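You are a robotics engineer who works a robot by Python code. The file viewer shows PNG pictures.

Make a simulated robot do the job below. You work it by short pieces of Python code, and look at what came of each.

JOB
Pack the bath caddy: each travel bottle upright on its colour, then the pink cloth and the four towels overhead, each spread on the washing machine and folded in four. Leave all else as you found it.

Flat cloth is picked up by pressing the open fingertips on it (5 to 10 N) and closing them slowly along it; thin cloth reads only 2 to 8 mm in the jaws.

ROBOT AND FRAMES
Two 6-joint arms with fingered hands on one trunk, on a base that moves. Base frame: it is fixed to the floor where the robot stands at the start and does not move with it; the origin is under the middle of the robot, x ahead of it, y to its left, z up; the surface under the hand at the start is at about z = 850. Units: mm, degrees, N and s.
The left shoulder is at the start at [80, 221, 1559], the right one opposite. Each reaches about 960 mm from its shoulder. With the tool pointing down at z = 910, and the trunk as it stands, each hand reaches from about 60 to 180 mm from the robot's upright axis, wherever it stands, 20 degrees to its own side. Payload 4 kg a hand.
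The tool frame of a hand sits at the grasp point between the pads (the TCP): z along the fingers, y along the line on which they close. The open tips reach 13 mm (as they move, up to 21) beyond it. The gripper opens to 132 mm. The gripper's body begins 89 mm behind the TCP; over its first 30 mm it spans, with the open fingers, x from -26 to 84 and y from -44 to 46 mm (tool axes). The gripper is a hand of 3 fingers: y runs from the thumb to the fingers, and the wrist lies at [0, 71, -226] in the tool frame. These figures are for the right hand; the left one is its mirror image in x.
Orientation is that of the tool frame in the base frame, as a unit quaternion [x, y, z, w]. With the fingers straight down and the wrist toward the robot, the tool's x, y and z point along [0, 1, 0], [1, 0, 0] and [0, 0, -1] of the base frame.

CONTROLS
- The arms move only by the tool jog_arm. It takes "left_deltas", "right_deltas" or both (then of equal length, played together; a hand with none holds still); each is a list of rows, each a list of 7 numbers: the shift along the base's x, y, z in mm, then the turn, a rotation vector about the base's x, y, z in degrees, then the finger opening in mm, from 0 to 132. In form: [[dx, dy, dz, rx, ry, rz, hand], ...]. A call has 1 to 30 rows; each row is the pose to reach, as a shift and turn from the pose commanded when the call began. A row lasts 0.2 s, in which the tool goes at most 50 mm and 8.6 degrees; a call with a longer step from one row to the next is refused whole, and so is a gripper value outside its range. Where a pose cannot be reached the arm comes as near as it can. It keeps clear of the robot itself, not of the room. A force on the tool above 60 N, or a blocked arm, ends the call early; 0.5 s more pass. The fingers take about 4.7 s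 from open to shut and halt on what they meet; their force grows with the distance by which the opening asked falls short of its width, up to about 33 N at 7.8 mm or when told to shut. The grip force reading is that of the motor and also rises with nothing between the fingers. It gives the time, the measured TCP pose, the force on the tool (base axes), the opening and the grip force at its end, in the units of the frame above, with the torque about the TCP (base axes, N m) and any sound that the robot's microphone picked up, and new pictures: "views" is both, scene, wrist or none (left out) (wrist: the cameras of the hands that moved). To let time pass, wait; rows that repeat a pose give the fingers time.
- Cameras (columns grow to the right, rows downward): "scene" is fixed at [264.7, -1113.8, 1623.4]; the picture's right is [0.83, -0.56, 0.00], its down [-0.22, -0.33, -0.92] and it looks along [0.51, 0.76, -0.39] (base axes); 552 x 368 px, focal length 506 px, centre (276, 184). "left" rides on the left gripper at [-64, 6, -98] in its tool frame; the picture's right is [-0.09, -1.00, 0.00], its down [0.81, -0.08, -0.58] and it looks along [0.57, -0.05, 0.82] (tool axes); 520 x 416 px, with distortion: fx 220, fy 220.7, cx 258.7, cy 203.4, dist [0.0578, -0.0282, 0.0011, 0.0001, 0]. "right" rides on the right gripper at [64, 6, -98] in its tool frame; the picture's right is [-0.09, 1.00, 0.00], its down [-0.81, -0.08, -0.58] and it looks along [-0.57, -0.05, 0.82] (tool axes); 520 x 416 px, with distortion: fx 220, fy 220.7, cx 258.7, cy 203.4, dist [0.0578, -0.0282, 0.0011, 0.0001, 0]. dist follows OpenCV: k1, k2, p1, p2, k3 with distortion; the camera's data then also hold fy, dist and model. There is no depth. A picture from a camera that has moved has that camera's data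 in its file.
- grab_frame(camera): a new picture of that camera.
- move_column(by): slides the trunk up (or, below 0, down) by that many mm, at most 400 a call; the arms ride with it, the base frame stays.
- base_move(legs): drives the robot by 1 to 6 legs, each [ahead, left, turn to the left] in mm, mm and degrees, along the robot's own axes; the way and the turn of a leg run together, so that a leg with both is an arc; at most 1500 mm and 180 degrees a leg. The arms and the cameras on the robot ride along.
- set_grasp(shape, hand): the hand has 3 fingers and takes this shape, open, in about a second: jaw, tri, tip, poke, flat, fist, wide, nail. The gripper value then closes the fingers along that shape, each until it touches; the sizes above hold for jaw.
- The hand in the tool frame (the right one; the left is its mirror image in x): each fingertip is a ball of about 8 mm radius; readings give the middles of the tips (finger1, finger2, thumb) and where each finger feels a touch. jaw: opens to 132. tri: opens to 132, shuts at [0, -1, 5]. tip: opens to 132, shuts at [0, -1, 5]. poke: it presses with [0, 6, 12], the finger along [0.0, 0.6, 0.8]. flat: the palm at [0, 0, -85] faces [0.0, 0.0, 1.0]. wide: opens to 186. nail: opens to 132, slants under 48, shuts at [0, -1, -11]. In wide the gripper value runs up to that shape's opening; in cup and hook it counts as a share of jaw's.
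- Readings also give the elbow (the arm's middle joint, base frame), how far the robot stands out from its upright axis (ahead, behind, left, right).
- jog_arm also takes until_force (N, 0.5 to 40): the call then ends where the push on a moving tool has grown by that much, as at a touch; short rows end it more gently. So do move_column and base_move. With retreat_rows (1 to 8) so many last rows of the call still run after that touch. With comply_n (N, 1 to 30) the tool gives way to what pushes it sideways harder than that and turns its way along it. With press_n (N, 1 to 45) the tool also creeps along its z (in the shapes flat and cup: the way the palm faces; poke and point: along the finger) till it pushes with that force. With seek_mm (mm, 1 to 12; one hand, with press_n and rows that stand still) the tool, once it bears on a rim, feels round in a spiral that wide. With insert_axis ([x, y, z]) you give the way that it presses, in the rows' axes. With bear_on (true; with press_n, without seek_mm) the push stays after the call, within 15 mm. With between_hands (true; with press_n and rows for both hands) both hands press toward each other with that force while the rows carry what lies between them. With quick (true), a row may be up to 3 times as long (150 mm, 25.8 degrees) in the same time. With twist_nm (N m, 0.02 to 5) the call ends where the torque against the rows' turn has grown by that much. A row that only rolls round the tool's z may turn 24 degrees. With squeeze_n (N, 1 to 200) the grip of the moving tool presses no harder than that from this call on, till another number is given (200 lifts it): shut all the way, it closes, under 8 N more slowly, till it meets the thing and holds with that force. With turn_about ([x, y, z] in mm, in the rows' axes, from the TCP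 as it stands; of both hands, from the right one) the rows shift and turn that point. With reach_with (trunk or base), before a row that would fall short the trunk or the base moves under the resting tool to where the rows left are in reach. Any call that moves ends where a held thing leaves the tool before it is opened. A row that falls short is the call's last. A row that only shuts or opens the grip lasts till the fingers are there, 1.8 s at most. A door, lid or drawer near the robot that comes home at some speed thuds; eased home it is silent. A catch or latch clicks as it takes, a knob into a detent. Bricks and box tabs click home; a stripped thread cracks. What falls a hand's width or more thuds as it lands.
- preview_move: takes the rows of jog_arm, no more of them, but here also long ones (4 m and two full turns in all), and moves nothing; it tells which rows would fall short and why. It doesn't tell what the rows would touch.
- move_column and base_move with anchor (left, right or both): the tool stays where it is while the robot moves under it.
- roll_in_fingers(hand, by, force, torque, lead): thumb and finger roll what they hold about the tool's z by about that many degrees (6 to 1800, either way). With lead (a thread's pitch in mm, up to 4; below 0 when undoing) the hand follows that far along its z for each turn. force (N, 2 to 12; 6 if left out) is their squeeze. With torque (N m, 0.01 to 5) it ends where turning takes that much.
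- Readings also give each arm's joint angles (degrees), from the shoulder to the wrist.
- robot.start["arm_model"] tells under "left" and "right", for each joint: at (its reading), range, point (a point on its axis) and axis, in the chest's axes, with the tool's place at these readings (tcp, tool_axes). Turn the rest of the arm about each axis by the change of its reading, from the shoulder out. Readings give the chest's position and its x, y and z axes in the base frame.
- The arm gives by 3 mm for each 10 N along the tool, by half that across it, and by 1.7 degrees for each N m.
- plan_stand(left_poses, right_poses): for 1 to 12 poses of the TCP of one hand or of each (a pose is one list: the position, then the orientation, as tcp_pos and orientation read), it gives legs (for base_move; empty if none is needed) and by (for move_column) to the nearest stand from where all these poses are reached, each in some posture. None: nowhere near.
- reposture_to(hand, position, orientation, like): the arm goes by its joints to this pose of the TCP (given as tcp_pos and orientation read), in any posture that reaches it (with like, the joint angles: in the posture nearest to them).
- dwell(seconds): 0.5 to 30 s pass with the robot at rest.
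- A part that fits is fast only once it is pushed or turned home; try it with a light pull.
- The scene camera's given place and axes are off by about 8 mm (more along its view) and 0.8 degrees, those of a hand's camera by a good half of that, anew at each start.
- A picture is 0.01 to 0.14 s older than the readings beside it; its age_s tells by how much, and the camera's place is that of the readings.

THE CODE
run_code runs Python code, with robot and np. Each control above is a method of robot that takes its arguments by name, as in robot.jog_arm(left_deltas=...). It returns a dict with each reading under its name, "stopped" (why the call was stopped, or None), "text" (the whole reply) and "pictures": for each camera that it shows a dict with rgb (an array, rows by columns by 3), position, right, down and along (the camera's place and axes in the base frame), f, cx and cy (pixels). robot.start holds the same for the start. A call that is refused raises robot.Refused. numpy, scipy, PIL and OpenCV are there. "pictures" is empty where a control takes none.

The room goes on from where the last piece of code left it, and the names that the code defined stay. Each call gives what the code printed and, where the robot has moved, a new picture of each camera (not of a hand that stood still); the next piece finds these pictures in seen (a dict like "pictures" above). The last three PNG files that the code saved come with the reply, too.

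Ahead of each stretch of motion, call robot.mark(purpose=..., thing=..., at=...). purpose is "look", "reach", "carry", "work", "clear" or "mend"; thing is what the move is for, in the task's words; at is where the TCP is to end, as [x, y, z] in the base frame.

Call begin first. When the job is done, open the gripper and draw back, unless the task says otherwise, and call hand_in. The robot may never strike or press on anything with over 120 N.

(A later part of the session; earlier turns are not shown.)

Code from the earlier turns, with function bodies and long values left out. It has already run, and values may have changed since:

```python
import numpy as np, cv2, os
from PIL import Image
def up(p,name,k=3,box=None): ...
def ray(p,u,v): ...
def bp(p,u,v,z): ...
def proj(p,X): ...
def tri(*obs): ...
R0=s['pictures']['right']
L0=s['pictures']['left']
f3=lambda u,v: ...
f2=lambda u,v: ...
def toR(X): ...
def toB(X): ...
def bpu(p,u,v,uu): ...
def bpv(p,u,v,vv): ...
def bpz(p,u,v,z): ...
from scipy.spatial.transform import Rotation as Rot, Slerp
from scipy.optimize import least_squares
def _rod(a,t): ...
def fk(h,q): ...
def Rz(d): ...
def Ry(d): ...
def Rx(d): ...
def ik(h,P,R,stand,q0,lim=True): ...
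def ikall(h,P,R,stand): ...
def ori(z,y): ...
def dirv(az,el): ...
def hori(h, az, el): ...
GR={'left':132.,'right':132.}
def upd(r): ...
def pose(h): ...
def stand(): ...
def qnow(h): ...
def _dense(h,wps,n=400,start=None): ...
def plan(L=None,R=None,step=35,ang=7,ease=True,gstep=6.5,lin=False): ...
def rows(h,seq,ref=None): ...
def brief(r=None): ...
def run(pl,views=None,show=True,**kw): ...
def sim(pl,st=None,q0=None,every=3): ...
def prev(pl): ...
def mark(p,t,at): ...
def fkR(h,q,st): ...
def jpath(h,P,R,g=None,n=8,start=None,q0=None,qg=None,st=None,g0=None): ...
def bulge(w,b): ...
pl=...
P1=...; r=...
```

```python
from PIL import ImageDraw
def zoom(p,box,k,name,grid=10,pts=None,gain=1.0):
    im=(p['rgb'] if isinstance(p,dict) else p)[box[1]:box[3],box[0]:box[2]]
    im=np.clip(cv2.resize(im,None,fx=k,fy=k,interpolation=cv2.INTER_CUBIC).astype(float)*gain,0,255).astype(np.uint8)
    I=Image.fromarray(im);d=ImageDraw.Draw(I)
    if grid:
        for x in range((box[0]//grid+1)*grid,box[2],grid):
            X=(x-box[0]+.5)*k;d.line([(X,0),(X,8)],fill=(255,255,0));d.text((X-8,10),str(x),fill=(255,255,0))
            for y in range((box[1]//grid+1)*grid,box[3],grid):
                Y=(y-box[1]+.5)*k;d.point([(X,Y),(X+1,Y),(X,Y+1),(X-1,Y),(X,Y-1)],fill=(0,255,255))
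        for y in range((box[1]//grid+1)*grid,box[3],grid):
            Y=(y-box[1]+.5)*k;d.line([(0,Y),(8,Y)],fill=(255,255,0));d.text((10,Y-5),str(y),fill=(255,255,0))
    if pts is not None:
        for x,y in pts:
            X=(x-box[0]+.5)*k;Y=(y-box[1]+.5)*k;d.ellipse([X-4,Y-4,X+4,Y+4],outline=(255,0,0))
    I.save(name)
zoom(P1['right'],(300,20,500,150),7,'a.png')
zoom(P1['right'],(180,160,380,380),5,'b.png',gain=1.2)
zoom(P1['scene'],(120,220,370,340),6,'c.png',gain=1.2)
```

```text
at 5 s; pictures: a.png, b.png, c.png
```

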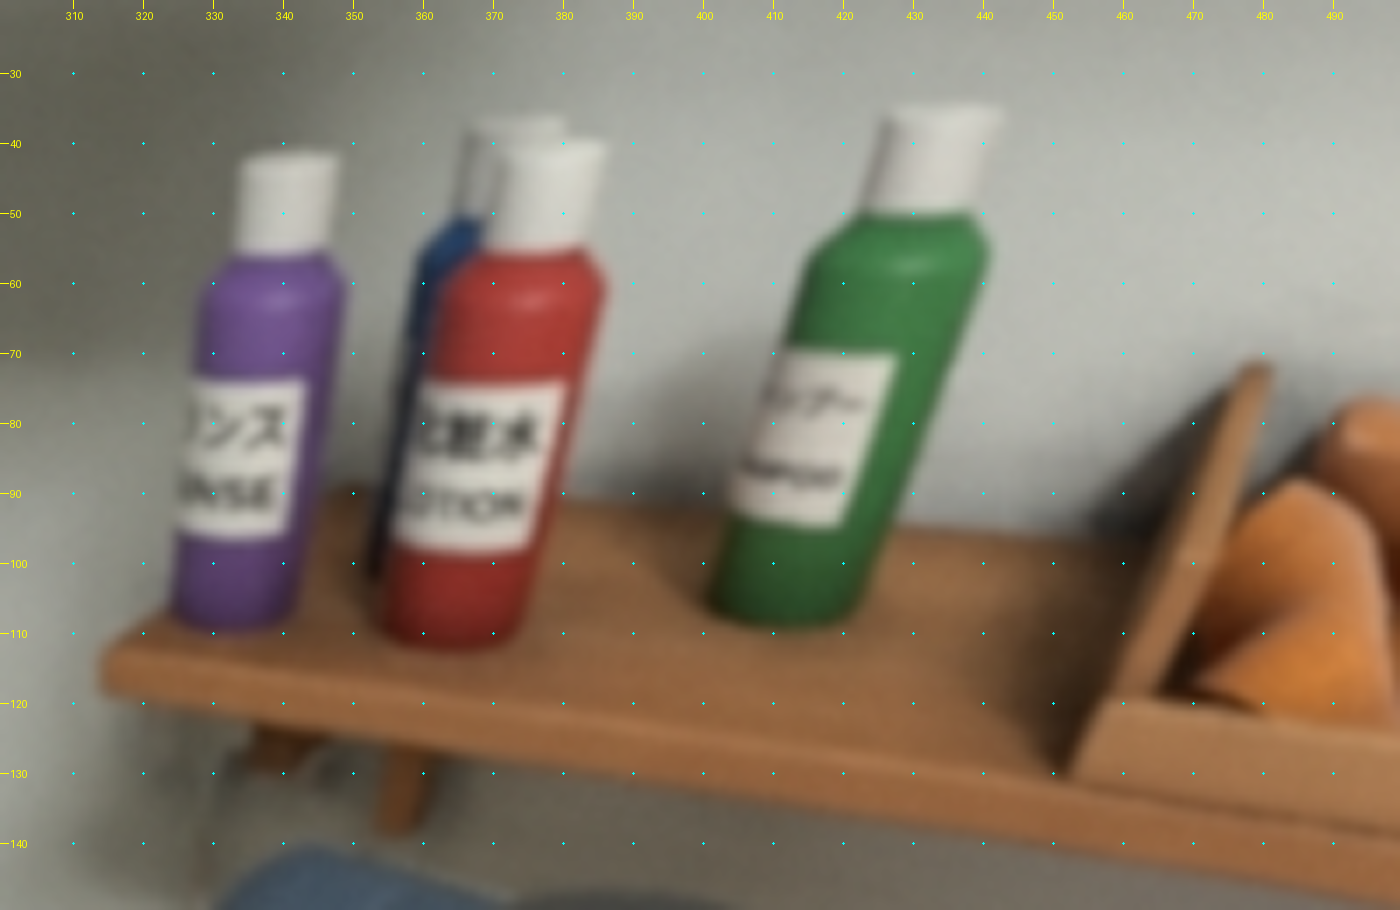

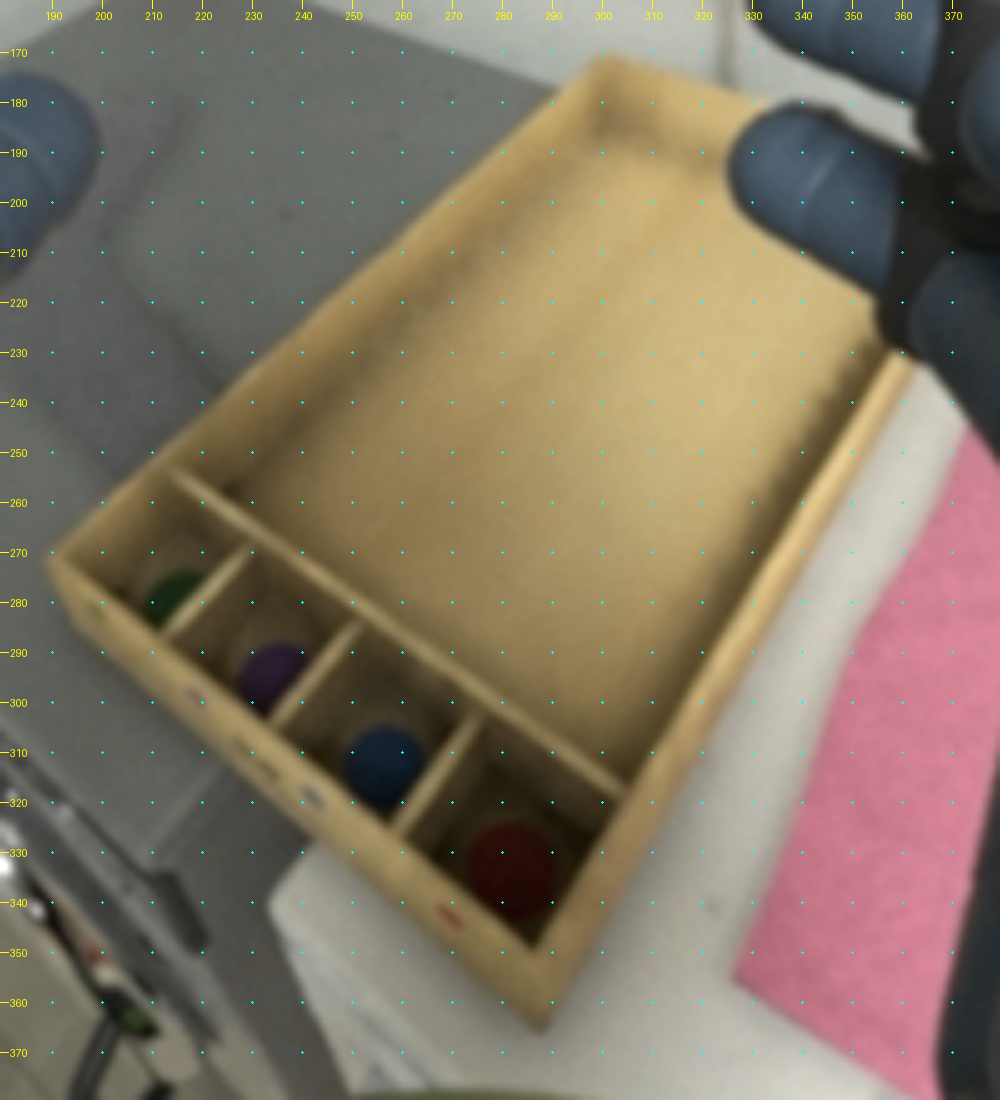

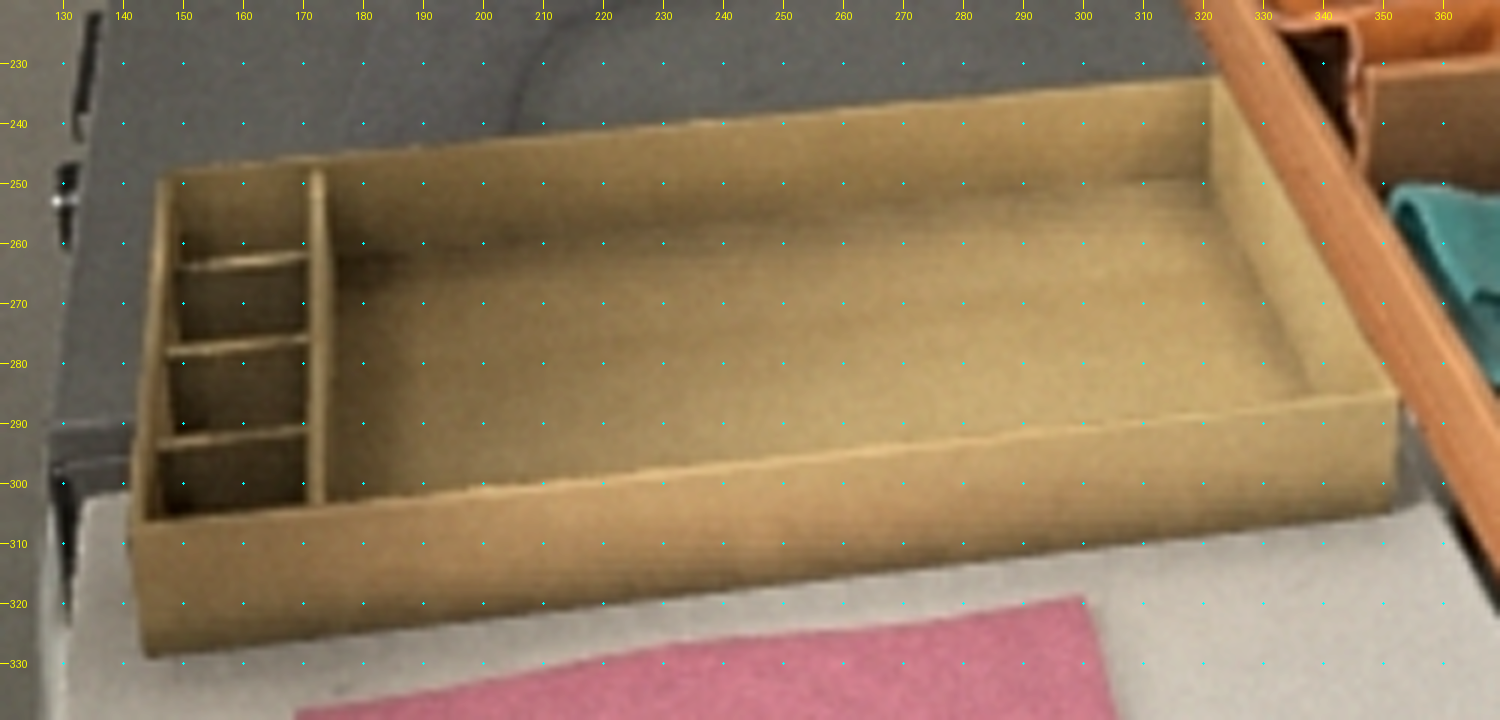

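```python
S1,R1,L1=P1['scene'],P1['right'],P1['left']
zoom(L1,(350,90,520,290),6,'a.png')
CAL={k:np.zeros(6) for k in ('scene','left','right')}
def camname(p):
    if 'dist' not in p: return 'scene'
    return p['_n']
for p in (R0,R1): p['_n']='right'
for p in (L0,L1): p['_n']='left'
def cor(p,c=None):
    c=CAL[camname(p)] if c is None else c
    B=np.stack([p['right'],p['down'],p['along']],1);Bn=B@Rot.from_rotvec(np.radians(c[3:])).as_matrix()
    q=dict(p);q['position']=np.array(p['position'])+B@c[:3];q['right'],q['down'],q['along']=Bn.T;return q
z8=lambda x,y:(280+x/8-.5,105+y/8-.5)
OBS={
'capP':[(S1,*z8(244,136)),(R1,341,42)],
'capR':[(S1,*z8(328,201)),(R1,378.8,40.6)],
'capB':[(S1,*z8(476,165)),(R1,373.3,37)],
'capG':[(S1,*z8(588,277)),(R1,434.6,35.5)],
'shelfFL':[(S1,*z8(82,500)),(R1,314,112.5)],
'divTopBack':[(S1,310+600/6-.5,175+48/6-.5),(R1,479.5,71.5)],
'cNRt':[(S1,141.5,306.5),(R1,286.5,352.5),(R0,*f2(306,192)),(L1,*f2(1021,544))],
'cNLt':[(S1,145.5,248.7),(R1,188.7,271.5)],
'cFLt':[(S1,323,232),(R1,300.5,170),(L1,*f2(791,201))],
'cFRt':[(S1,352.3,284.7),(L1,*f2(968,256))],
'cNRb':[(S1,143.8,329),(R1,288,366),(L1,*f2(968,562))],
'pinkNL':[(S1,168.7,338),(R1,326,355.5),(R0,*f2(476,318))],
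'pinkFL':[(S1,300.2,319),(R0,*f2(1003,460))],
'wmNL':[(S1,133.5,302.3),(R1,233,340.5)],
'dryFL':[(R1,*f2(430,304)),(L1,*f2(523,143))],
'dryNL':[(S1,141.5,195),(R1,*f2(192,439))],
'tauNF':[(S1,*f3(714,415)),(R1,*f2(511,192))],
'tauNB':[(S1,*f3(744,402)),(R1,*f2(531,173))],
'd1':[(S1,171.5,291),(R1,276,302.5),(L1,*f2(933,460))],
'd2':[(S1,171.5,276),(R1,252,284),(L1,*f2(866,434))],
'd3':[(S1,171.5,262),(R1,230,268),(L1,*f2(804,411))],
}
def bundle(OBS,zfix={}):
    names=list(OBS);X0=np.array([tri(*OBS[n])[0] for n in names])
    sg={'scene':[6,6,12,.6,.6,.6],'left':[3,3,5,.4,.4,.4],'right':[3,3,5,.4,.4,.4]};cams=list(sg)
    def res(x):
        c={k:x[6*i:6*i+6] for i,k in enumerate(cams)};X=x[18:].reshape(-1,3);o=[]
        for k in cams: o+=list(c[k]/sg[k])
        for n,Xi in zip(names,X):
            for p,u,v in OBS[n]: o+=list((proj(cor(p,c[camname(p)]),Xi)[0]-[u,v])/.7)
            if n in zfix: o.append((Xi[2]-zfix[n])/1.5)
        return np.array(o)
    r=least_squares(res,np.r_[np.zeros(18),X0.ravel()],loss='soft_l1')
    for i,k in enumerate(cams): CAL[k]=r.x[6*i:6*i+6];print(k,np.round(CAL[k],2).tolist())
    out={}
    for n,Xi in zip(names,r.x[18:].reshape(-1,3)):
        out[n]=toR(Xi);print(n,toR(Xi),[round(float(np.linalg.norm(proj(cor(p),Xi)[0]-[u,v])),1) for p,u,v in OBS[n]])
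    return out
PT=bundle(OBS,{'cNRb':850,'pinkNL':853,'pinkFL':853})
for n,(u,v) in dict(red=(282,334),blue=(256.5,313),pur=(235,295),grn=(216,281)).items(): print(n,bpz(cor(R1),u,v,857))
print(bpz(cor(R0),*f2(482,85),857))
print('taupe far',bpu(cor(R1),*f2(322,153),PT['tauNF'][0]))
```

```text
scene [1.02, 5.01, -4.32, -0.19, 0.62, 0.3]
left [0.61, 0.32, -5.48, -0.18, 0.35, -0.2]
right [-0.17, 2.8, -2.78, -0.18, -0.13, 0.08]
capP [ 989.3  194.2 1281.3] [0.1, 0.1]
capR [ 996.1  127.4 1280.8] [0.1, 0.0]
capB [1047.6  152.9 1280.8] [0.0, 0.0]
capG [1045.7   49.8 1280.3] [0.2, 0.1]
shelfFL [ 947.4  219.4 1159.5] [0.2, 0.1]
divTopBack [1142.2  -36.8 1208.8] [0.0, 0.0]
cNRt [570.6  57.2 911.3] [0.3, 1.0, 0.3, 1.5]
cNLt [571.3 320.1 911. ] [0.9, 0.8]
cFLt [1069.6  314.8  909.8] [0.2, 0.2, 0.5]
cFRt [1066.8   48.1  910.2] [0.0, 0.1]
cNRb [569.9  54.5 851. ] [0.2, 0.2, 0.3]
pinkNL [625.5   9.2 852.4] [0.4, 1.3, 0.5]
pinkFL [930.3  18.  852.3] [0.2, 0.2]
wmNL [539.9 164.7 849.7] [0.0, 0.0]
dryFL [1091.8  804.5  852.5] [0.3, 0.2]
dryNL [532.3 799.  858.4] [0.1, 0.0]
tauNF [ 827.6  287.7 1220.9] [0.2, 0.2]
tauNB [ 852.3  280.7 1232.3] [0.0, 0.0]
d1 [635.7 122.3 899.9] [0.4, 1.2, 0.9]
d2 [637.2 187.9 899.1] [0.1, 0.5, 0.6]
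d3 [637.  253.6 900.1] [0.2, 0.3, 0.4]
red [605.2  90.4 857. ]
blue [606.6 156.2 857. ]
pur [608.7 221.4 857. ]
grn [607.5 284.2 857. ]
[606.   93.5 857. ]
taupe far [ 827.6  602.2 1238.3]
at 5 s; pictures: a.png
```

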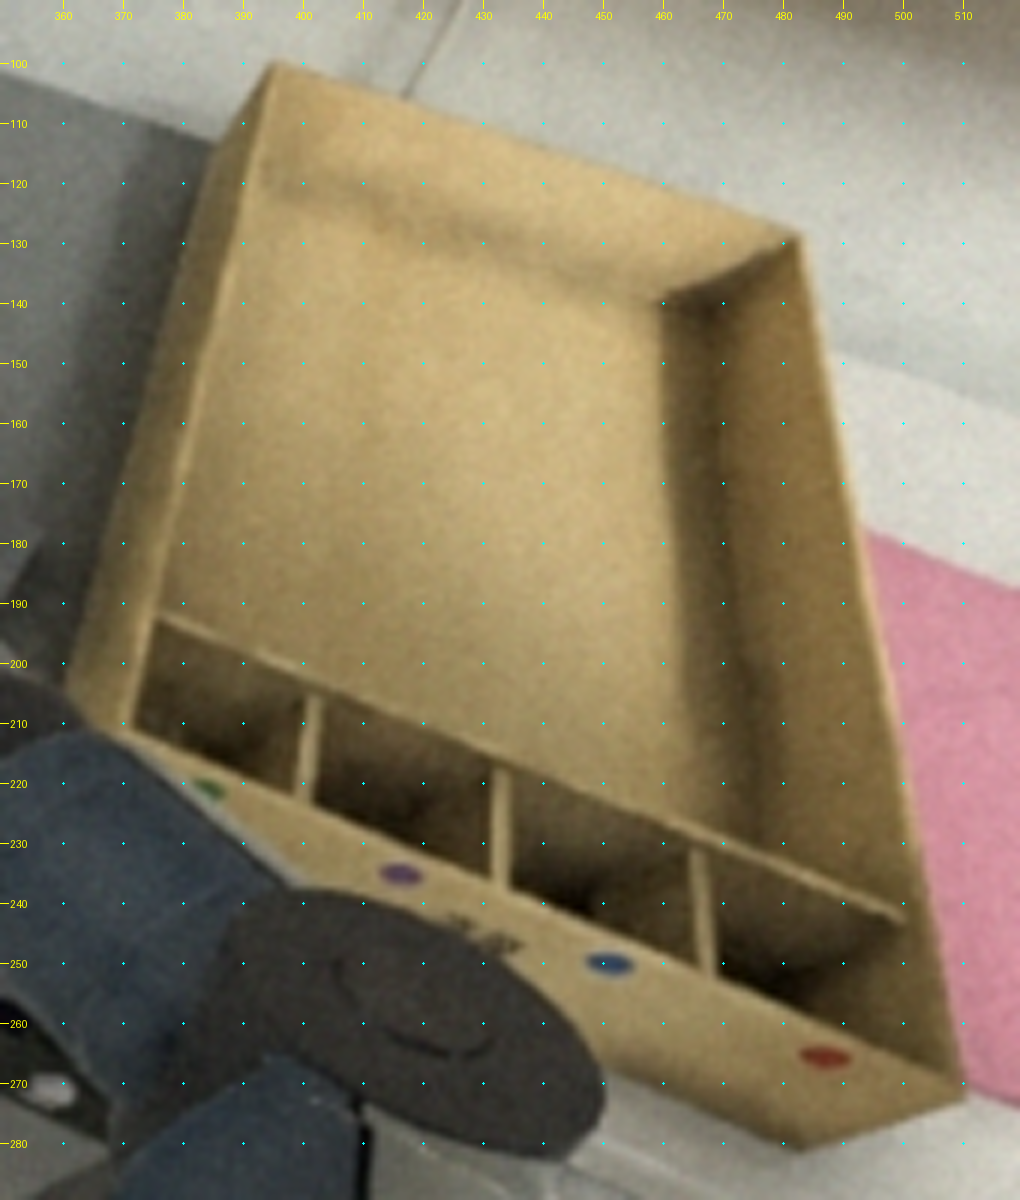

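```python
Sc=cor(S1)
for uu in (825,832,840,848):
    print(uu,[bpu(Sc,*f3(u,v),uu+du) for u,v,du in [(1048,160,0),(775,20,0),(752,218,-14),(712,188,-14),(797,230,14),(945,210,-45)]])
print('shelf',[bpz(Sc,*f3(u,v),1160) for u,v in [(872,503),(1100,487),(1143,975),(1527,930)]])
print('divs',[bpz(Sc,*f3(u,v),1209) for u,v in [(962,568),(1230,549),(1044,695),(1360,668),(1162,880),(1545,838)]])
print('wm',[bpz(cor(R0),*f2(u,v),850) for u,v in [(280,350),(345,705),(735,762)]],[bpz(Sc,*f3(u,v),850) for u,v in [(1183,1100),(1075,905)]])
print('pink',[bpz(cor(R0),*f2(u,v),853) for u,v in [(476,318),(400,642),(725,694),(1003,460)]])
print('door',[tri((cor(L1),*f2(a,b)),(cor(R1),*f2(c,d))) for a,b,c,d in [(590,630,400,778)]], toR(tri((cor(L1),*f2(590,630)),(cor(R1),*f2(400,778)))[0]))
BOT=dict(red=(996.1,127.4),blue=(1047.6,152.9),purple=(989.3,194.2),green=(1045.7,49.8))
POC=dict(red=(605.5,91),blue=(606,156),purple=(606.5,221),green=(607,285.5))
st=(160,-40,0,1558)
for n,az in (('red',30),('blue',30),('purple',10),('green',10)):
    for P,a in ((BOT[n]+(1240,),az),(POC[n]+(1000,),-25),(POC[n]+(935,),-25)):
        print(n,P,[(q.round(0).tolist(),e.round(0).tolist(),w.round(0).tolist()) for q,e,w in ikall('left',P,hori('left',a,-20),st)][:1])
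```

```text
825 [array([ 825. , -526.1, 1555.4]), array([ 825. ,  -75. , 1559.3]), array([ 811. ,  -70.8, 1453.7]), array([ 811. ,  113.5, 1438.8]), array([ 839. ,  -57.6, 1443.3]), array([ 780. , -586.6, 1554.9])]
832 [array([ 832. , -506.1, 1552.1]), array([ 832. ,  -32.1, 1556.2]), array([ 818. ,  -22.8, 1444.3]), array([ 818. ,  171.9, 1428.6]), array([ 846. ,  -17.9, 1435.1]), array([ 787. , -561.4, 1550. ])]
840 [array([ 840. , -483.2, 1548.3]), array([ 840. ,   16.9, 1552.7]), array([ 826. ,   32. , 1433.6]), array([ 826. ,  238.6, 1416.9]), array([ 854. ,   27.5, 1425.8]), array([ 795. , -532.7, 1544.4])]
848 [array([ 848. , -460.2, 1544.5]), array([ 848. ,   66. , 1549.2]), array([ 834. ,   86.8, 1422.8]), array([ 834. ,  305.2, 1405.2]), array([ 862. ,   73. , 1416.5]), array([ 803. , -503.9, 1538.7])]
shelf [array([ 947.8,  214.6, 1160. ]), array([1145.6,  212.9, 1160. ]), array([ 940.2, -392.4, 1160. ]), array([1135.6, -397.1, 1160. ])]
divs [array([ 953. ,  -33.1, 1209. ]), array([1142.,  -38., 1209.]), array([ 950.3, -211. , 1209. ]), array([1140.5, -215.8, 1209. ]), array([ 947. , -387.9, 1209. ]), array([1138.7, -391.8, 1209. ])]
wm [array([539.3, -37.7, 850. ]), array([ 609.1, -428.1,  850. ]), array([1056.8, -435. ,  850. ])] [array([1087.4, -167.3,  850. ]), array([1089.3,   59.2,  850. ])]
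pink [array([625.6,   9.9, 853. ]), array([ 640.3, -288.6,  853. ]), array([ 945.1, -283.1,  853. ]), array([928.9,  18.4, 853. ])]
door [(array([525.1, 117.1, 415.1]), [2.1, 2.1])] [434.9 316.8 415.1]
red (996.1, 127.4, 1240) [([-10.0, 28.0, 80.0, 2.0, -34.0, 101.0], [446.0, 143.0, 1245.0], [777.0, 83.0, 1317.0])]
red (605.5, 91, 1000) [([18.0, -23.0, 98.0, 76.0, -81.0, 1.0], [136.0, 147.0, 1198.0], [443.0, 245.0, 1077.0])]
red (605.5, 91, 935) [([18.0, -18.0, 83.0, 78.0, -79.0, -10.0], [163.0, 156.0, 1190.0], [443.0, 245.0, 1012.0])]
blue (1047.6, 152.9, 1240) [([-7.0, 36.0, 67.0, 10.0, -29.0, 94.0], [489.0, 150.0, 1278.0], [829.0, 108.0, 1317.0])]
blue (606, 156, 1000) [([33.0, -19.0, 96.0, 73.0, -95.0, -2.0], [170.0, 135.0, 1191.0], [444.0, 310.0, 1077.0])]
blue (606, 156, 935) [([33.0, -14.0, 80.0, 72.0, -92.0, -12.0], [193.0, 150.0, 1186.0], [444.0, 310.0, 1012.0])]
purple (989.3, 194.2, 1240) [([5.0, 25.0, 84.0, 49.0, -50.0, 56.0], [435.0, 198.0, 1236.0], [768.0, 227.0, 1317.0])]
purple (606.5, 221, 1000) [([44.0, -13.0, 91.0, 70.0, -106.0, -4.0], [208.0, 149.0, 1184.0], [444.0, 375.0, 1077.0])]
purple (606.5, 221, 935) [([44.0, -9.0, 75.0, 67.0, -102.0, -15.0], [228.0, 168.0, 1182.0], [444.0, 375.0, 1012.0])]
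green (1045.7, 49.8, 1240) [([-10.0, 36.0, 67.0, 39.0, -36.0, 64.0], [488.0, 139.0, 1277.0], [825.0, 83.0, 1317.0])]
green (607, 285.5, 1000) [([52.0, -6.0, 84.0, 68.0, -114.0, -7.0], [242.0, 182.0, 1182.0], [445.0, 439.0, 1077.0])]
green (607, 285.5, 935) [([52.0, -1.0, 68.0, 63.0, -109.0, -19.0], [260.0, 204.0, 1183.0], [445.0, 439.0, 1012.0])]
at 5 s; pictures: none, as the robot has not moved
```

```python
def goto(u,v,hd,**kw):
    a=stand();d=np.array([u-a[0],v-a[1],0]);dth=hd-a[2];m=Rz(-(a[2]+dth/2))@d
    k=np.sinc(np.radians(dth)/2/np.pi)
    r=upd(robot.base_move(legs=[[float(m[0]/k),float(m[1]/k),float(dth)]],**kw));brief(r);return r
mark('reach','travel bottles',[630,300,1180])
r=goto(160,-20,0)
def grab(c):
    r=robot.grab_frame(camera=c);p=r['pictures'][c];p['_n']=c;return p
R2=grab('right');L2=grab('left');S2=r['pictures']['scene']
pts=[]
for n,(a,b) in BOT.items():
    for z in (1160,1240,1250,1260,1281): pts.append(proj(cor(R2),toB([a,b,z]))[0])
print(np.array(pts))
up(L2,'l.png',2)
zoom(R2,(0,0,260,200),5,'a.png',pts=pts)
pts=[proj(cor(S2),toB([a+du,b,z]))[0] for n,(a,b) in BOT.items() for z in (1160,1240,1250,1260,1281) for du in (-21,21)]
zoom(S2,(285,110,385,200),10,'b.png',pts=pts)
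```

```text
t 7.2 stopped None stand [ 162.5  -21.4    0.3 1558.5]
  left [ 630.9  299.2 1181.1] z [0.94, 0.0, -0.34] y [-0.0, 1.0, -0.0] w 60.4 gf 0.0 F [-0.7 -0.1 -3.6] q [ 44. -20. 127.  74. -91.  31.]
  right [ 681.8 -190.7 1270.7] z [0.96, 0.26, -0.09] y [0.26, -0.97, -0.0] w 69.5 gf 0.1 F [-0.   3.3  1.3] q [ 18. -18. 132.  79. -76.  29.]
[[161.  132.6]
 [145.2  93.3]
 [142.9  87.7]
 [140.6  81.9]
 [135.4  69.2]
 [164.  123.4]
 [149.8  86.6]
 [147.8  81.4]
 [145.8  76.1]
 [141.3  64.3]
 [133.8 133.1]
 [115.1  94.8]
 [112.5  89.4]
 [109.8  83.8]
 [103.9  71.6]
 [202.2 124.3]
 [191.8  85.5]
 [190.3  80. ]
 [188.8  74.3]
 [185.4  61.8]]
at 7 s; pictures: scene, right, left, l.png, a.png, b.png
```

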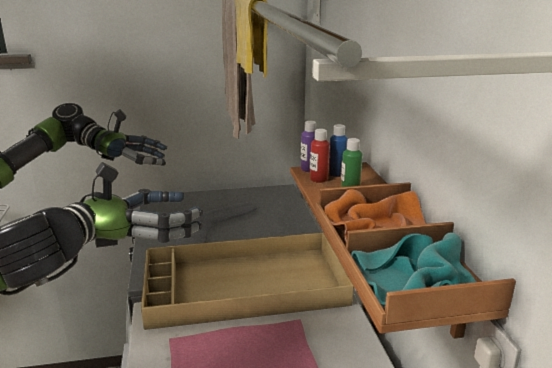

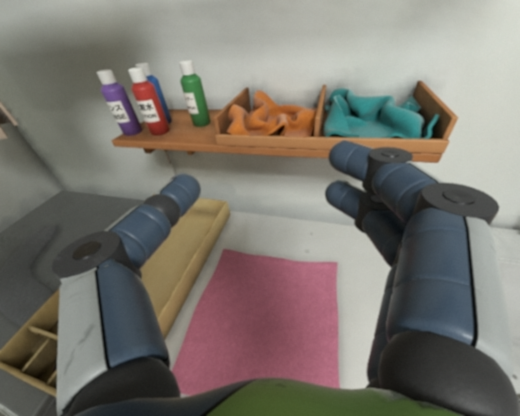

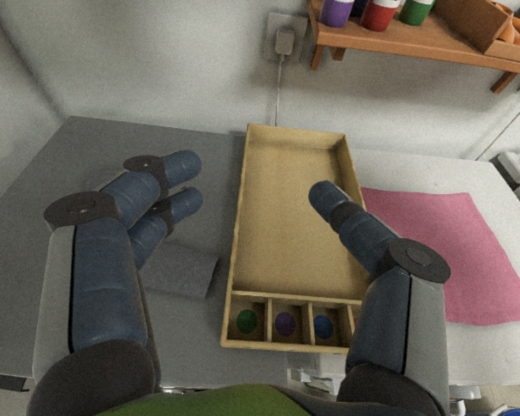

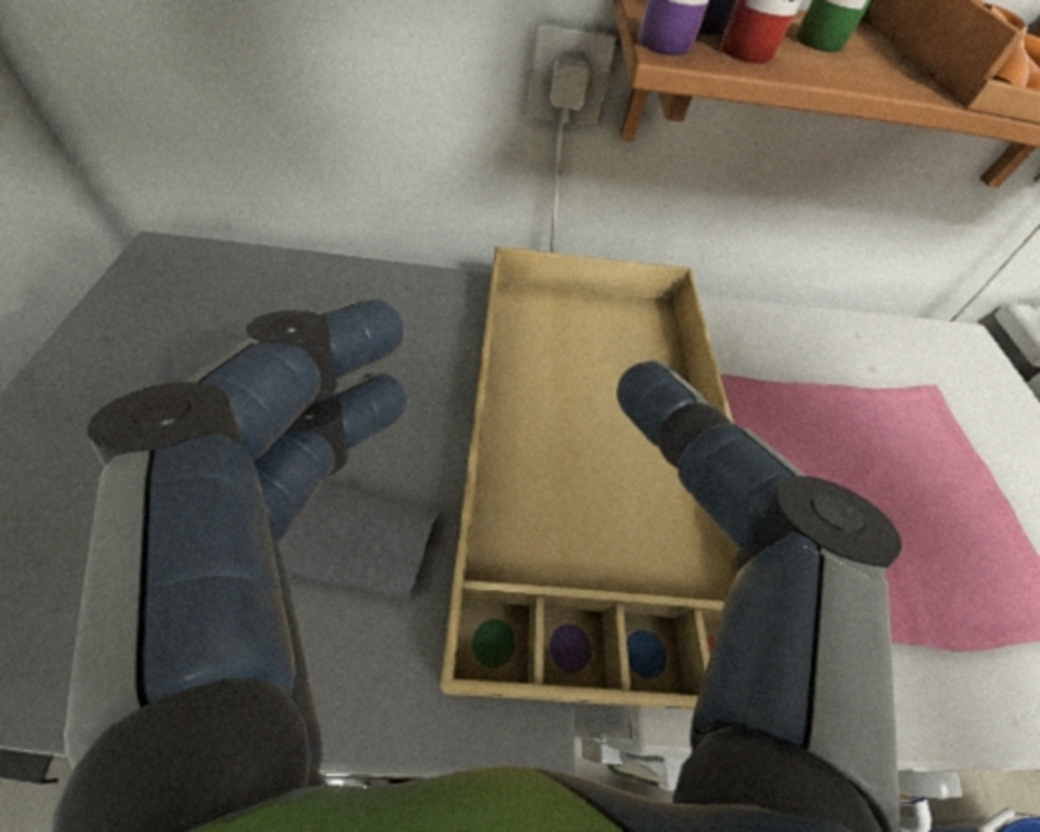

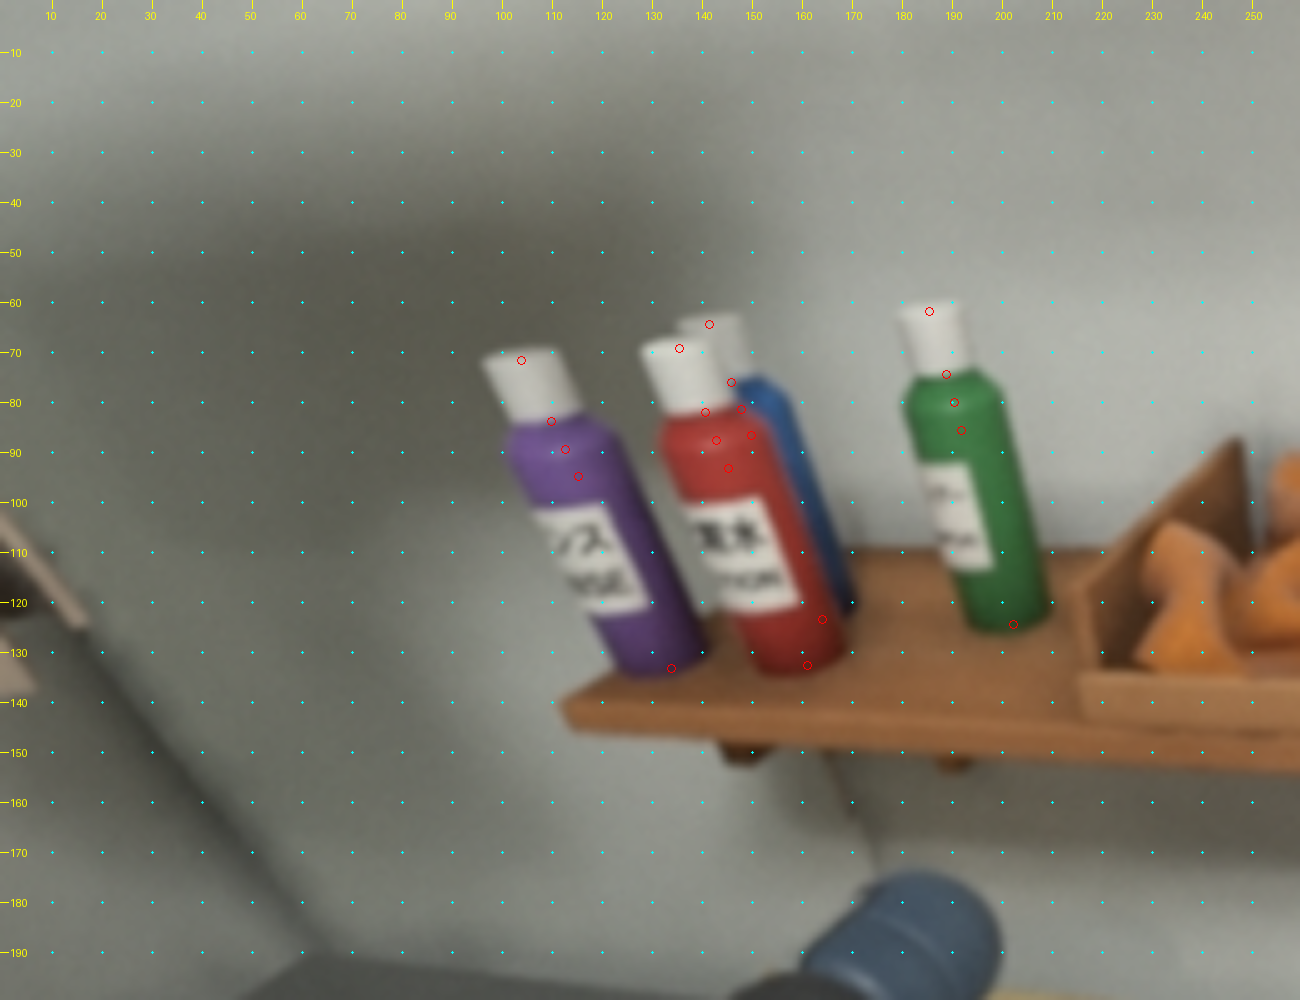

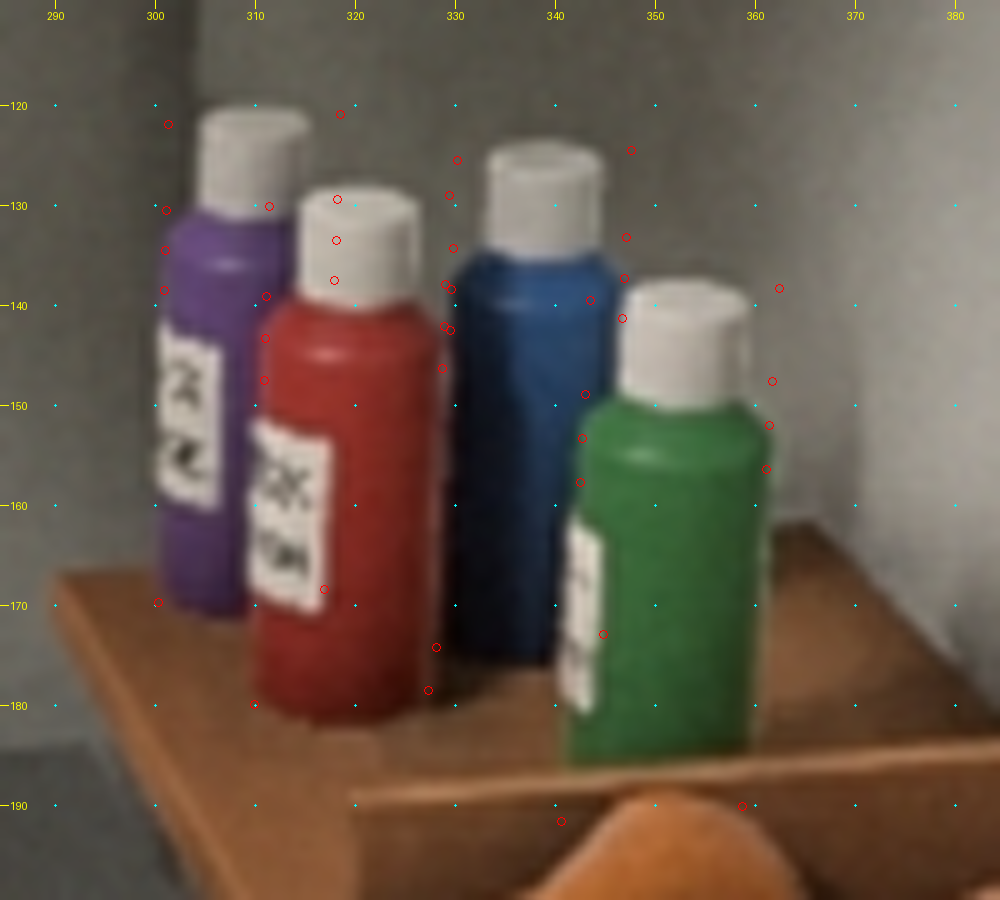

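```python
def bgrasp(n,az,back=0,dz=0):
    return np.array([*BOT[n],1238+dz])-dirv(az,0)*(2+back)
Rg=hori('left',35,-20)
pl=plan(L=[([740,150,1235],hori('left',20,-20),62),(bgrasp('red',35,65,10),Rg,62)])
sim(pl)
mark('reach','red travel bottle',bgrasp('red',35))
r=run(pl,views='both');L3=r['pictures']['left'];L3['_n']='left'
pts=[proj(cor(L3),toB([a,b,z]))[0] for n,(a,b) in BOT.items() for z in (1161,1281)]
zoom(L3,(100,0,420,300),3,'a.png',grid=20,pts=pts)
```

```text
left 13 rows
   0 [ 638.  282. 1188.] q [ 39. -22. 129.  72. -85.  33.] err 0.0 dq 6 elb [ 162.  134. 1196.] wr [ 424.  347. 1265.]
   3 [ 686.  199. 1219.] q [  6. -22. 135.  47. -53.  59.] err 0.0 dq 12 elb [ 137.  188. 1197.] wr [ 465.  226. 1296.]
   6 [ 764.  137. 1238.] q [-15.  -7. 126.   7. -45.  97.] err 0.0 dq 10 elb [ 234.  202. 1182.] wr [ 541.  122. 1315.]
   9 [ 859.  100. 1246.] q [-20.  10. 108. -11. -44. 113.] err 0.0 dq 7 elb [ 339.  165. 1197.] wr [ 640.   57. 1323.]
   12 [ 941.   89. 1248.] q [-20.  23.  89. -20. -40. 122.] err 0.0 dq 4 elb [ 416.  137. 1231.] wr [ 727.   25. 1325.]
t 10.5 stopped None stand [ 162.4  -21.3    0.3 1558.5]
  left [ 939.8   89.2 1248.7] z [0.77, 0.54, -0.34] y [-0.57, 0.82, 0.0] w 61.2 gf 0.0 F [-0.6 -1.1 -2.9] q [-20.  23.  90. -20. -40. 122.]
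  right [ 679.8 -190.6 1271.5] z [0.96, 0.26, -0.09] y [0.26, -0.97, 0.0] w 69.5 gf 0.0 F [0.2 2.7 0.7] q [ 18. -18. 132.  79. -76.  29.]
   | left joints allow a turn about the tool's z of: [320.0, -20.0]
at 10 s; pictures: scene, left, a.png
```

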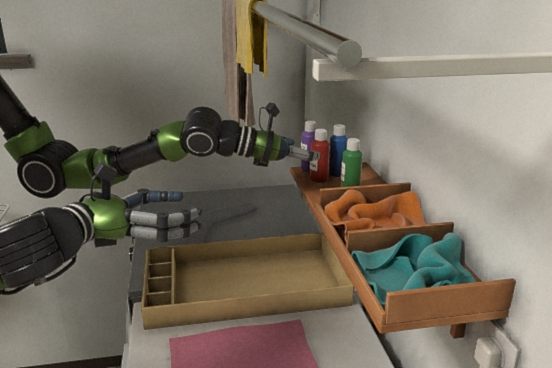

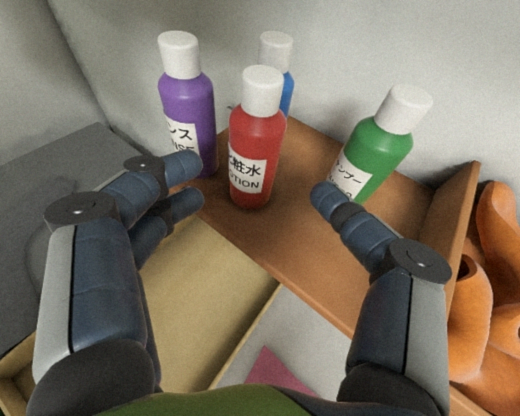

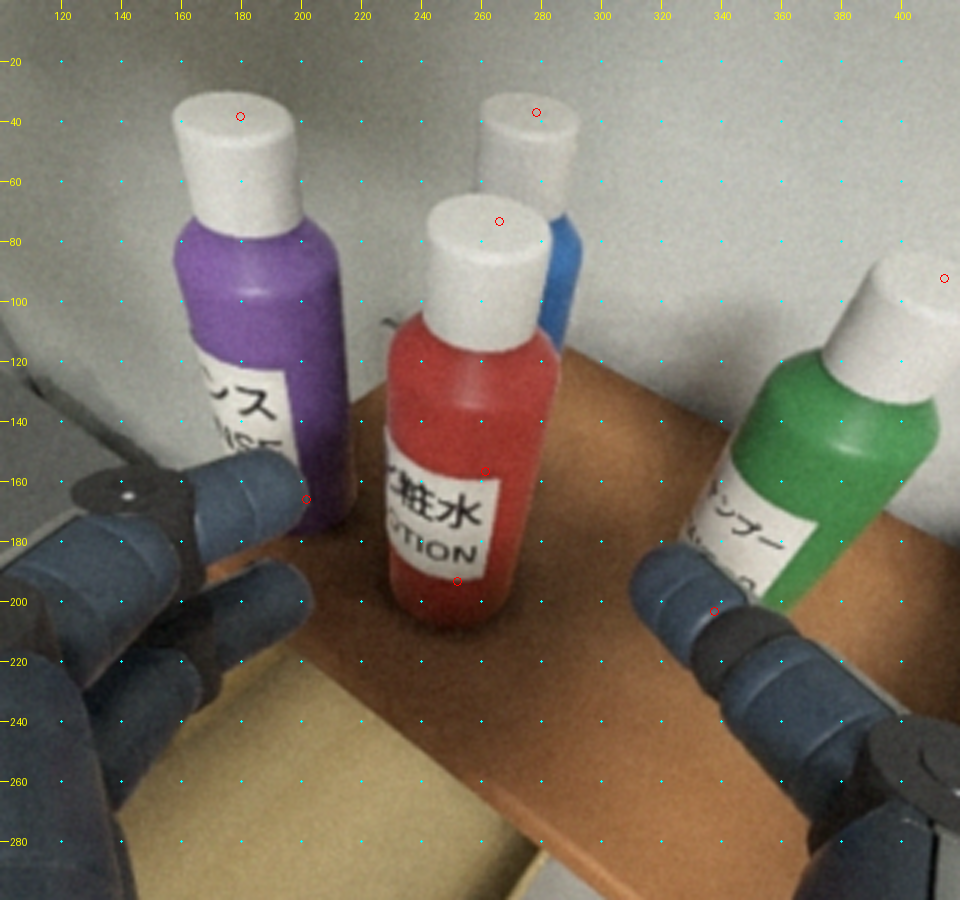

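```python
z3=lambda x,y:(100+x/3-.5,y/3-.5)
OBS['capP']+=[(L3,*z3(233,116)),(R2,103.7,70.5)];OBS['capR']+=[(L3,*z3(489,222)),(R2,135,68.3)];OBS['capB']+=[(L3,*z3(529,113)),(R2,141.3,63.3)];OBS['capG']+=[(L3,412.5,95.5),(R2,185.3,60.8)]
OBS['cFLt']+=[(L2,*f2(496,247))];OBS['cFRt']+=[(L2,*f2(691,268))];OBS['cNLt']+=[(L2,*f2(441,687))];OBS['dryFL']+=[(L2,*f2(140,231))]
OBS['d3']+=[(L2,*f2(540,594))];OBS['d2']+=[(L2,*f2(620,600))];OBS['d1']+=[(L2,*f2(698,606))]
OBS['pinkFR']=[(R0,*f2(725,694)),(L2,*f2(937,386)),(R2,337.5,262)];OBS['pinkFL']+=[(R2,222.5,249.5)]
OBS['dG']=[(L2,*f2(493,642)),(R1,216,281)];OBS['dP']=[(L2,*f2(571,648)),(R1,235,295)];OBS['dB']=[(L2,*f2(646,654)),(R1,256.5,313)];OBS['dR']=[(R0,*f2(482,85)),(R1,282,334)]
PT=bundle(OBS,{'cNRb':850,'pinkNL':853,'pinkFL':853})
```

```text
scene [-1.83, 3.53, -1.57, -0.26, 0.67, 0.1]
left [0.85, 0.72, -6.5, -0.29, 0.31, -0.41]
right [-0.77, 4.11, -2.63, -0.13, -0.11, -0.11]
capP [ 987.   194.5 1281.3] [0.2, 0.1, 0.1, 0.3]
capR [ 993.8  128.4 1281.1] [0.1, 0.3, 0.1, 0.2]
capB [1045.2  153.6 1281.1] [0.1, 0.1, 0.2, 0.5]
capG [1042.    49.4 1280.8] [0.4, 0.8, 0.3, 0.7]
shelfFL [ 945.4  219.6 1159.5] [0.2, 0.2]
divTopBack [1139.8  -35.7 1209.7] [0.0, 0.0]
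cNRt [570.3  55.9 912.1] [0.2, 1.2, 0.4, 1.4]
cNLt [572.1 322.6 907.3] [1.4, 0.2, 0.2]
cFLt [1068.8  315.8  909.8] [0.2, 0.2, 0.5, 0.1]
cFRt [1065.7   49.3  910.7] [0.0, 0.3, 0.2]
cNRb [569.9  53.7 851.4] [0.2, 0.2, 0.5]
pinkNL [625.2   8.1 852.9] [0.6, 0.9, 0.3]
pinkFL [928.6  18.1 853. ] [0.6, 0.1, 0.7]
wmNL [539.7 163.9 849.3] [0.1, 0.1]
dryFL [1094.3  808.6  850.6] [0.6, 0.4, 0.6]
dryNL [531.3 802.  854.3] [0.0, 0.0]
tauNF [ 825.7  287.6 1220.4] [0.3, 0.2]
tauNB [ 850.3  280.7 1231.9] [0.0, 0.0]
d1 [636.1 121.6 900.3] [0.2, 1.7, 0.9, 0.4]
d2 [636.9 186.7 899.4] [0.1, 0.6, 1.0, 0.5]
d3 [637.2 252.5 899.9] [0.0, 0.6, 0.3, 0.4]
pinkFR [ 945.7 -286.4  852.4] [1.0, 1.1, 0.1]
dG [607.8 285.9 852.6] [0.1, 0.1]
dP [606.2 219.7 859.5] [0.4, 0.6]
dB [605.1 155.  858.8] [0.2, 0.3]
dR [605.2  92.  852.4] [0.1, 0.8]
at 10 s; pictures: none, as the robot has not moved
```

```python
BOT={n:tuple(PT[k][:2]) for n,k in dict(red='capR',blue='capB',purple='capP',green='capG').items()}
POC=dict(red=(605,90),blue=(605,154.5),purple=(605.5,219.5),green=(606,285))
def hold(h,g,n=1,**kw):
    hs=[h] if isinstance(h,str) else h
    r=upd(robot.jog_arm(**{x+'_deltas':[[0,0,0,0,0,0,g]]*n for x in hs},**kw))
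    for x in hs: GR[x]=g
    return r
g=bgrasp('red',35)
pl=plan(L=[(g,Rg,56)],step=22)
pl['left']+=[(g,Rg,25)]
r=run(pl,squeeze_n=15,views='both');print(r['text'])
```

```text
t 12.8 stopped None stand [ 162.4  -21.3    0.3 1558.5]
  left [ 992.7  127.3 1237.3] z [0.77, 0.54, -0.34] y [-0.57, 0.82, -0.0] w 38.0 gf 15.2 F [-0.7 -0.9 -3.3] q [-14.  29.  79. -13. -33. 116.]
  right [ 680.3 -190.6 1271.3] z [0.96, 0.26, -0.09] y [0.26, -0.97, 0.0] w 69.5 gf 0.0 F [0.2 2.8 0.3] q [ 18. -18. 132.  79. -76.  29.]
   | left_touch: [[-11.0, 21.1, 4.2], [11.0, 20.8, 4.8], [-0.7, -20.7, 3.4]]
   | left joints allow a turn about the tool's z of: [320.0, -20.0]
t: 12.8
left_tcp_pos: [961.1, -279.1, 1237.3]
left_orientation: [-0.082, 0.815, 0.056, 0.572]
left_wrist_force: [-1.0, -0.5, -3.3]
left_ft_torque: [0.07, -0.59, 0.14]
left_grip_width: 38.0
left_gripper_force: 15.2
left_shape: jaw
left_fingertips: [[-11.7, 24.7, 5.5], [11.6, 27.5, 4.9], [0.2, -25.7, 2.7]]
left_touch: [[-11.0, 21.1, 4.2], [11.0, 20.8, 4.8], [-0.7, -20.7, 3.4]]
left_joint angles: [-14.3, 28.7, 0.0, 78.9, -13.0, -33.3, 116.0]
left_elbow: [470.0, -44.0, 1248.0]
right_tcp_pos: [547.9, -446.1, 1271.3]
right_orientation: [0.736, -0.054, 0.672, 0.051]
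right_wrist_force: [1.3, 2.5, 0.3]
right_ft_torque: [-0.02, 0.18, -0.37]
right_grip_width: 69.5
right_gripper_force: 0.0
right_shape: jaw
right_fingertips: [[11.6, 43.3, 5.2], [-11.4, 43.2, 5.0], [-0.4, -44.5, 4.2]]
right_joint angles: [17.6, -18.1, 0.0, 131.8, 79.1, -75.8, 28.8]
right_elbow: [65.0, -266.0, 1190.0]
left joints allow a turn about the tool's z of: [320.0, -20.0]
trunk travel left (down, up): [-811.0, 29.0]
robot x, y, heading: [140.4, -84.3, -23.2]
stands out: [860.0, 290.0, 310.0, 360.0]
chest position: [142.7, -86.0, 1558.5]
chest axes: [[0.9178, -0.3971, -0.0021], [0.3971, 0.9178, 0.0004], [0.0018, -0.0012, 1.0]]
at 13 s; pictures: scene, left
```

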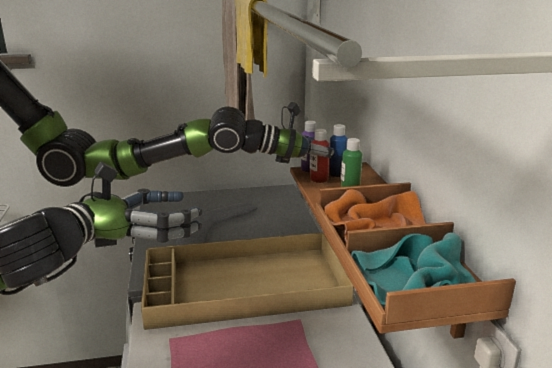

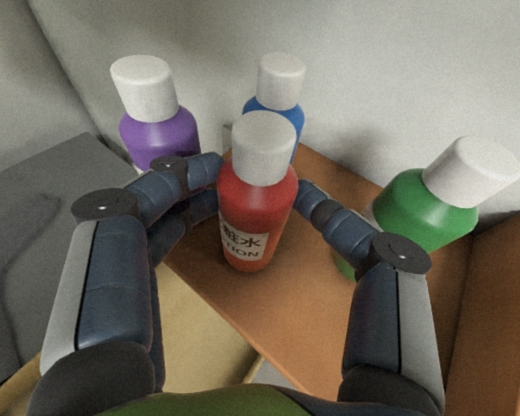

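```python
GR['left']=25
def bplace(n,az,z): return np.array([*POC[n],z])-dirv(az,0)*1.5
Rp=hori('left',-20,-20)
p0=pose('left')[0]
pl=plan(L=[(p0+[-6,-4,18],Rg),([905,75,1262],Rg),([730,75,1160],hori('left',5,-20)),(bplace('red',-20,1050)+[12,0,0],Rp),(bplace('red',-20,1003),Rp)])
sim(pl)
mark('carry','red travel bottle',bplace('red',-20,933))
r=run(pl,views='both');L4=r['pictures']['left'];L4['_n']='left';S4=r['pictures']['scene']
c=pose('left')[0]+dirv(-20,0)*1.5
pts=[proj(cor(L4),toB(x))[0] for x in ([*POC['red'],856],[*POC['blue'],856],[c[0],c[1],c[2]-77],[c[0],c[1],c[2]+43])]
zoom(L4,(130,80,390,380),3,'a.png',grid=20,pts=pts,gain=1.3)
pts=[proj(cor(S4),toB(x))[0] for x in ([*POC['red'],900],[c[0]-21,c[1],c[2]-77],[c[0]+21,c[1],c[2]-77],[c[0],c[1],c[2]+43])]
zoom(S4,(100,200,220,330),7,'b.png',pts=pts)
```

```text
left 17 rows
   0 [ 987.  124. 1255.] q [-15.  29.  81. -13. -36. 116.] err 0.0 dq 3 elb [ 450.  145. 1250.] wr [ 773.   60. 1332.]
   3 [ 903.   75. 1262.] q [-23.  20.  97. -22. -45. 123.] err 0.0 dq 6 elb [ 391.  137. 1219.] wr [ 689.   13. 1339.]
   6 [ 813.   75. 1224.] q [-21.   1. 115.   3. -41. 101.] err 0.0 dq 8 elb [ 285.  184. 1185.] wr [ 589.   71. 1301.]
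   9 [ 733.   75. 1162.] q [-16. -14. 120.  35. -37.  68.] err 0.0 dq 13 elb [ 188.  215. 1186.] wr [ 515.  125. 1240.]
   12 [ 655.   84. 1102.] q [ -3. -26. 118.  68. -51.  29.] err 0.0 dq 12 elb [ 114.  207. 1204.] wr [ 457.  189. 1179.]
   15 [ 606.   91. 1017.] q [  9. -27. 104.  78. -68.   5.] err 0.0 dq 6 elb [ 109.  179. 1206.] wr [ 431.  230. 1095.]
   16 [ 604.   91. 1003.] q [  9. -26. 101.  79. -68.   3.] err 0.0 dq 3 elb [ 112.  179. 1205.] wr [ 429.  230. 1080.]
t 17.0 stopped None stand [ 162.4  -21.3    0.3 1558.5]
  left [ 602.8   90.7 1003.3] z [0.88, -0.32, -0.34] y [0.34, 0.94, 0.0] w 37.8 gf 14.9 F [ 0.1  0.3 -4. ] q [  9. -26. 102.  79. -68.   3.]
  right [ 680.  -190.2 1271.4] z [0.96, 0.26, -0.09] y [0.26, -0.97, 0.0] w 69.5 gf 0.0 F [0.5 2.7 0.7] q [ 18. -18. 132.  79. -76.  29.]
   | left_touch: [[-11.4, 19.9, 3.1], [11.5, 21.5, 6.0], [0.2, -19.8, 3.0]]
   | left joints allow a turn about the tool's z of: [250.0, -80.0]
at 17 s; pictures: scene, left, a.png, b.png
```

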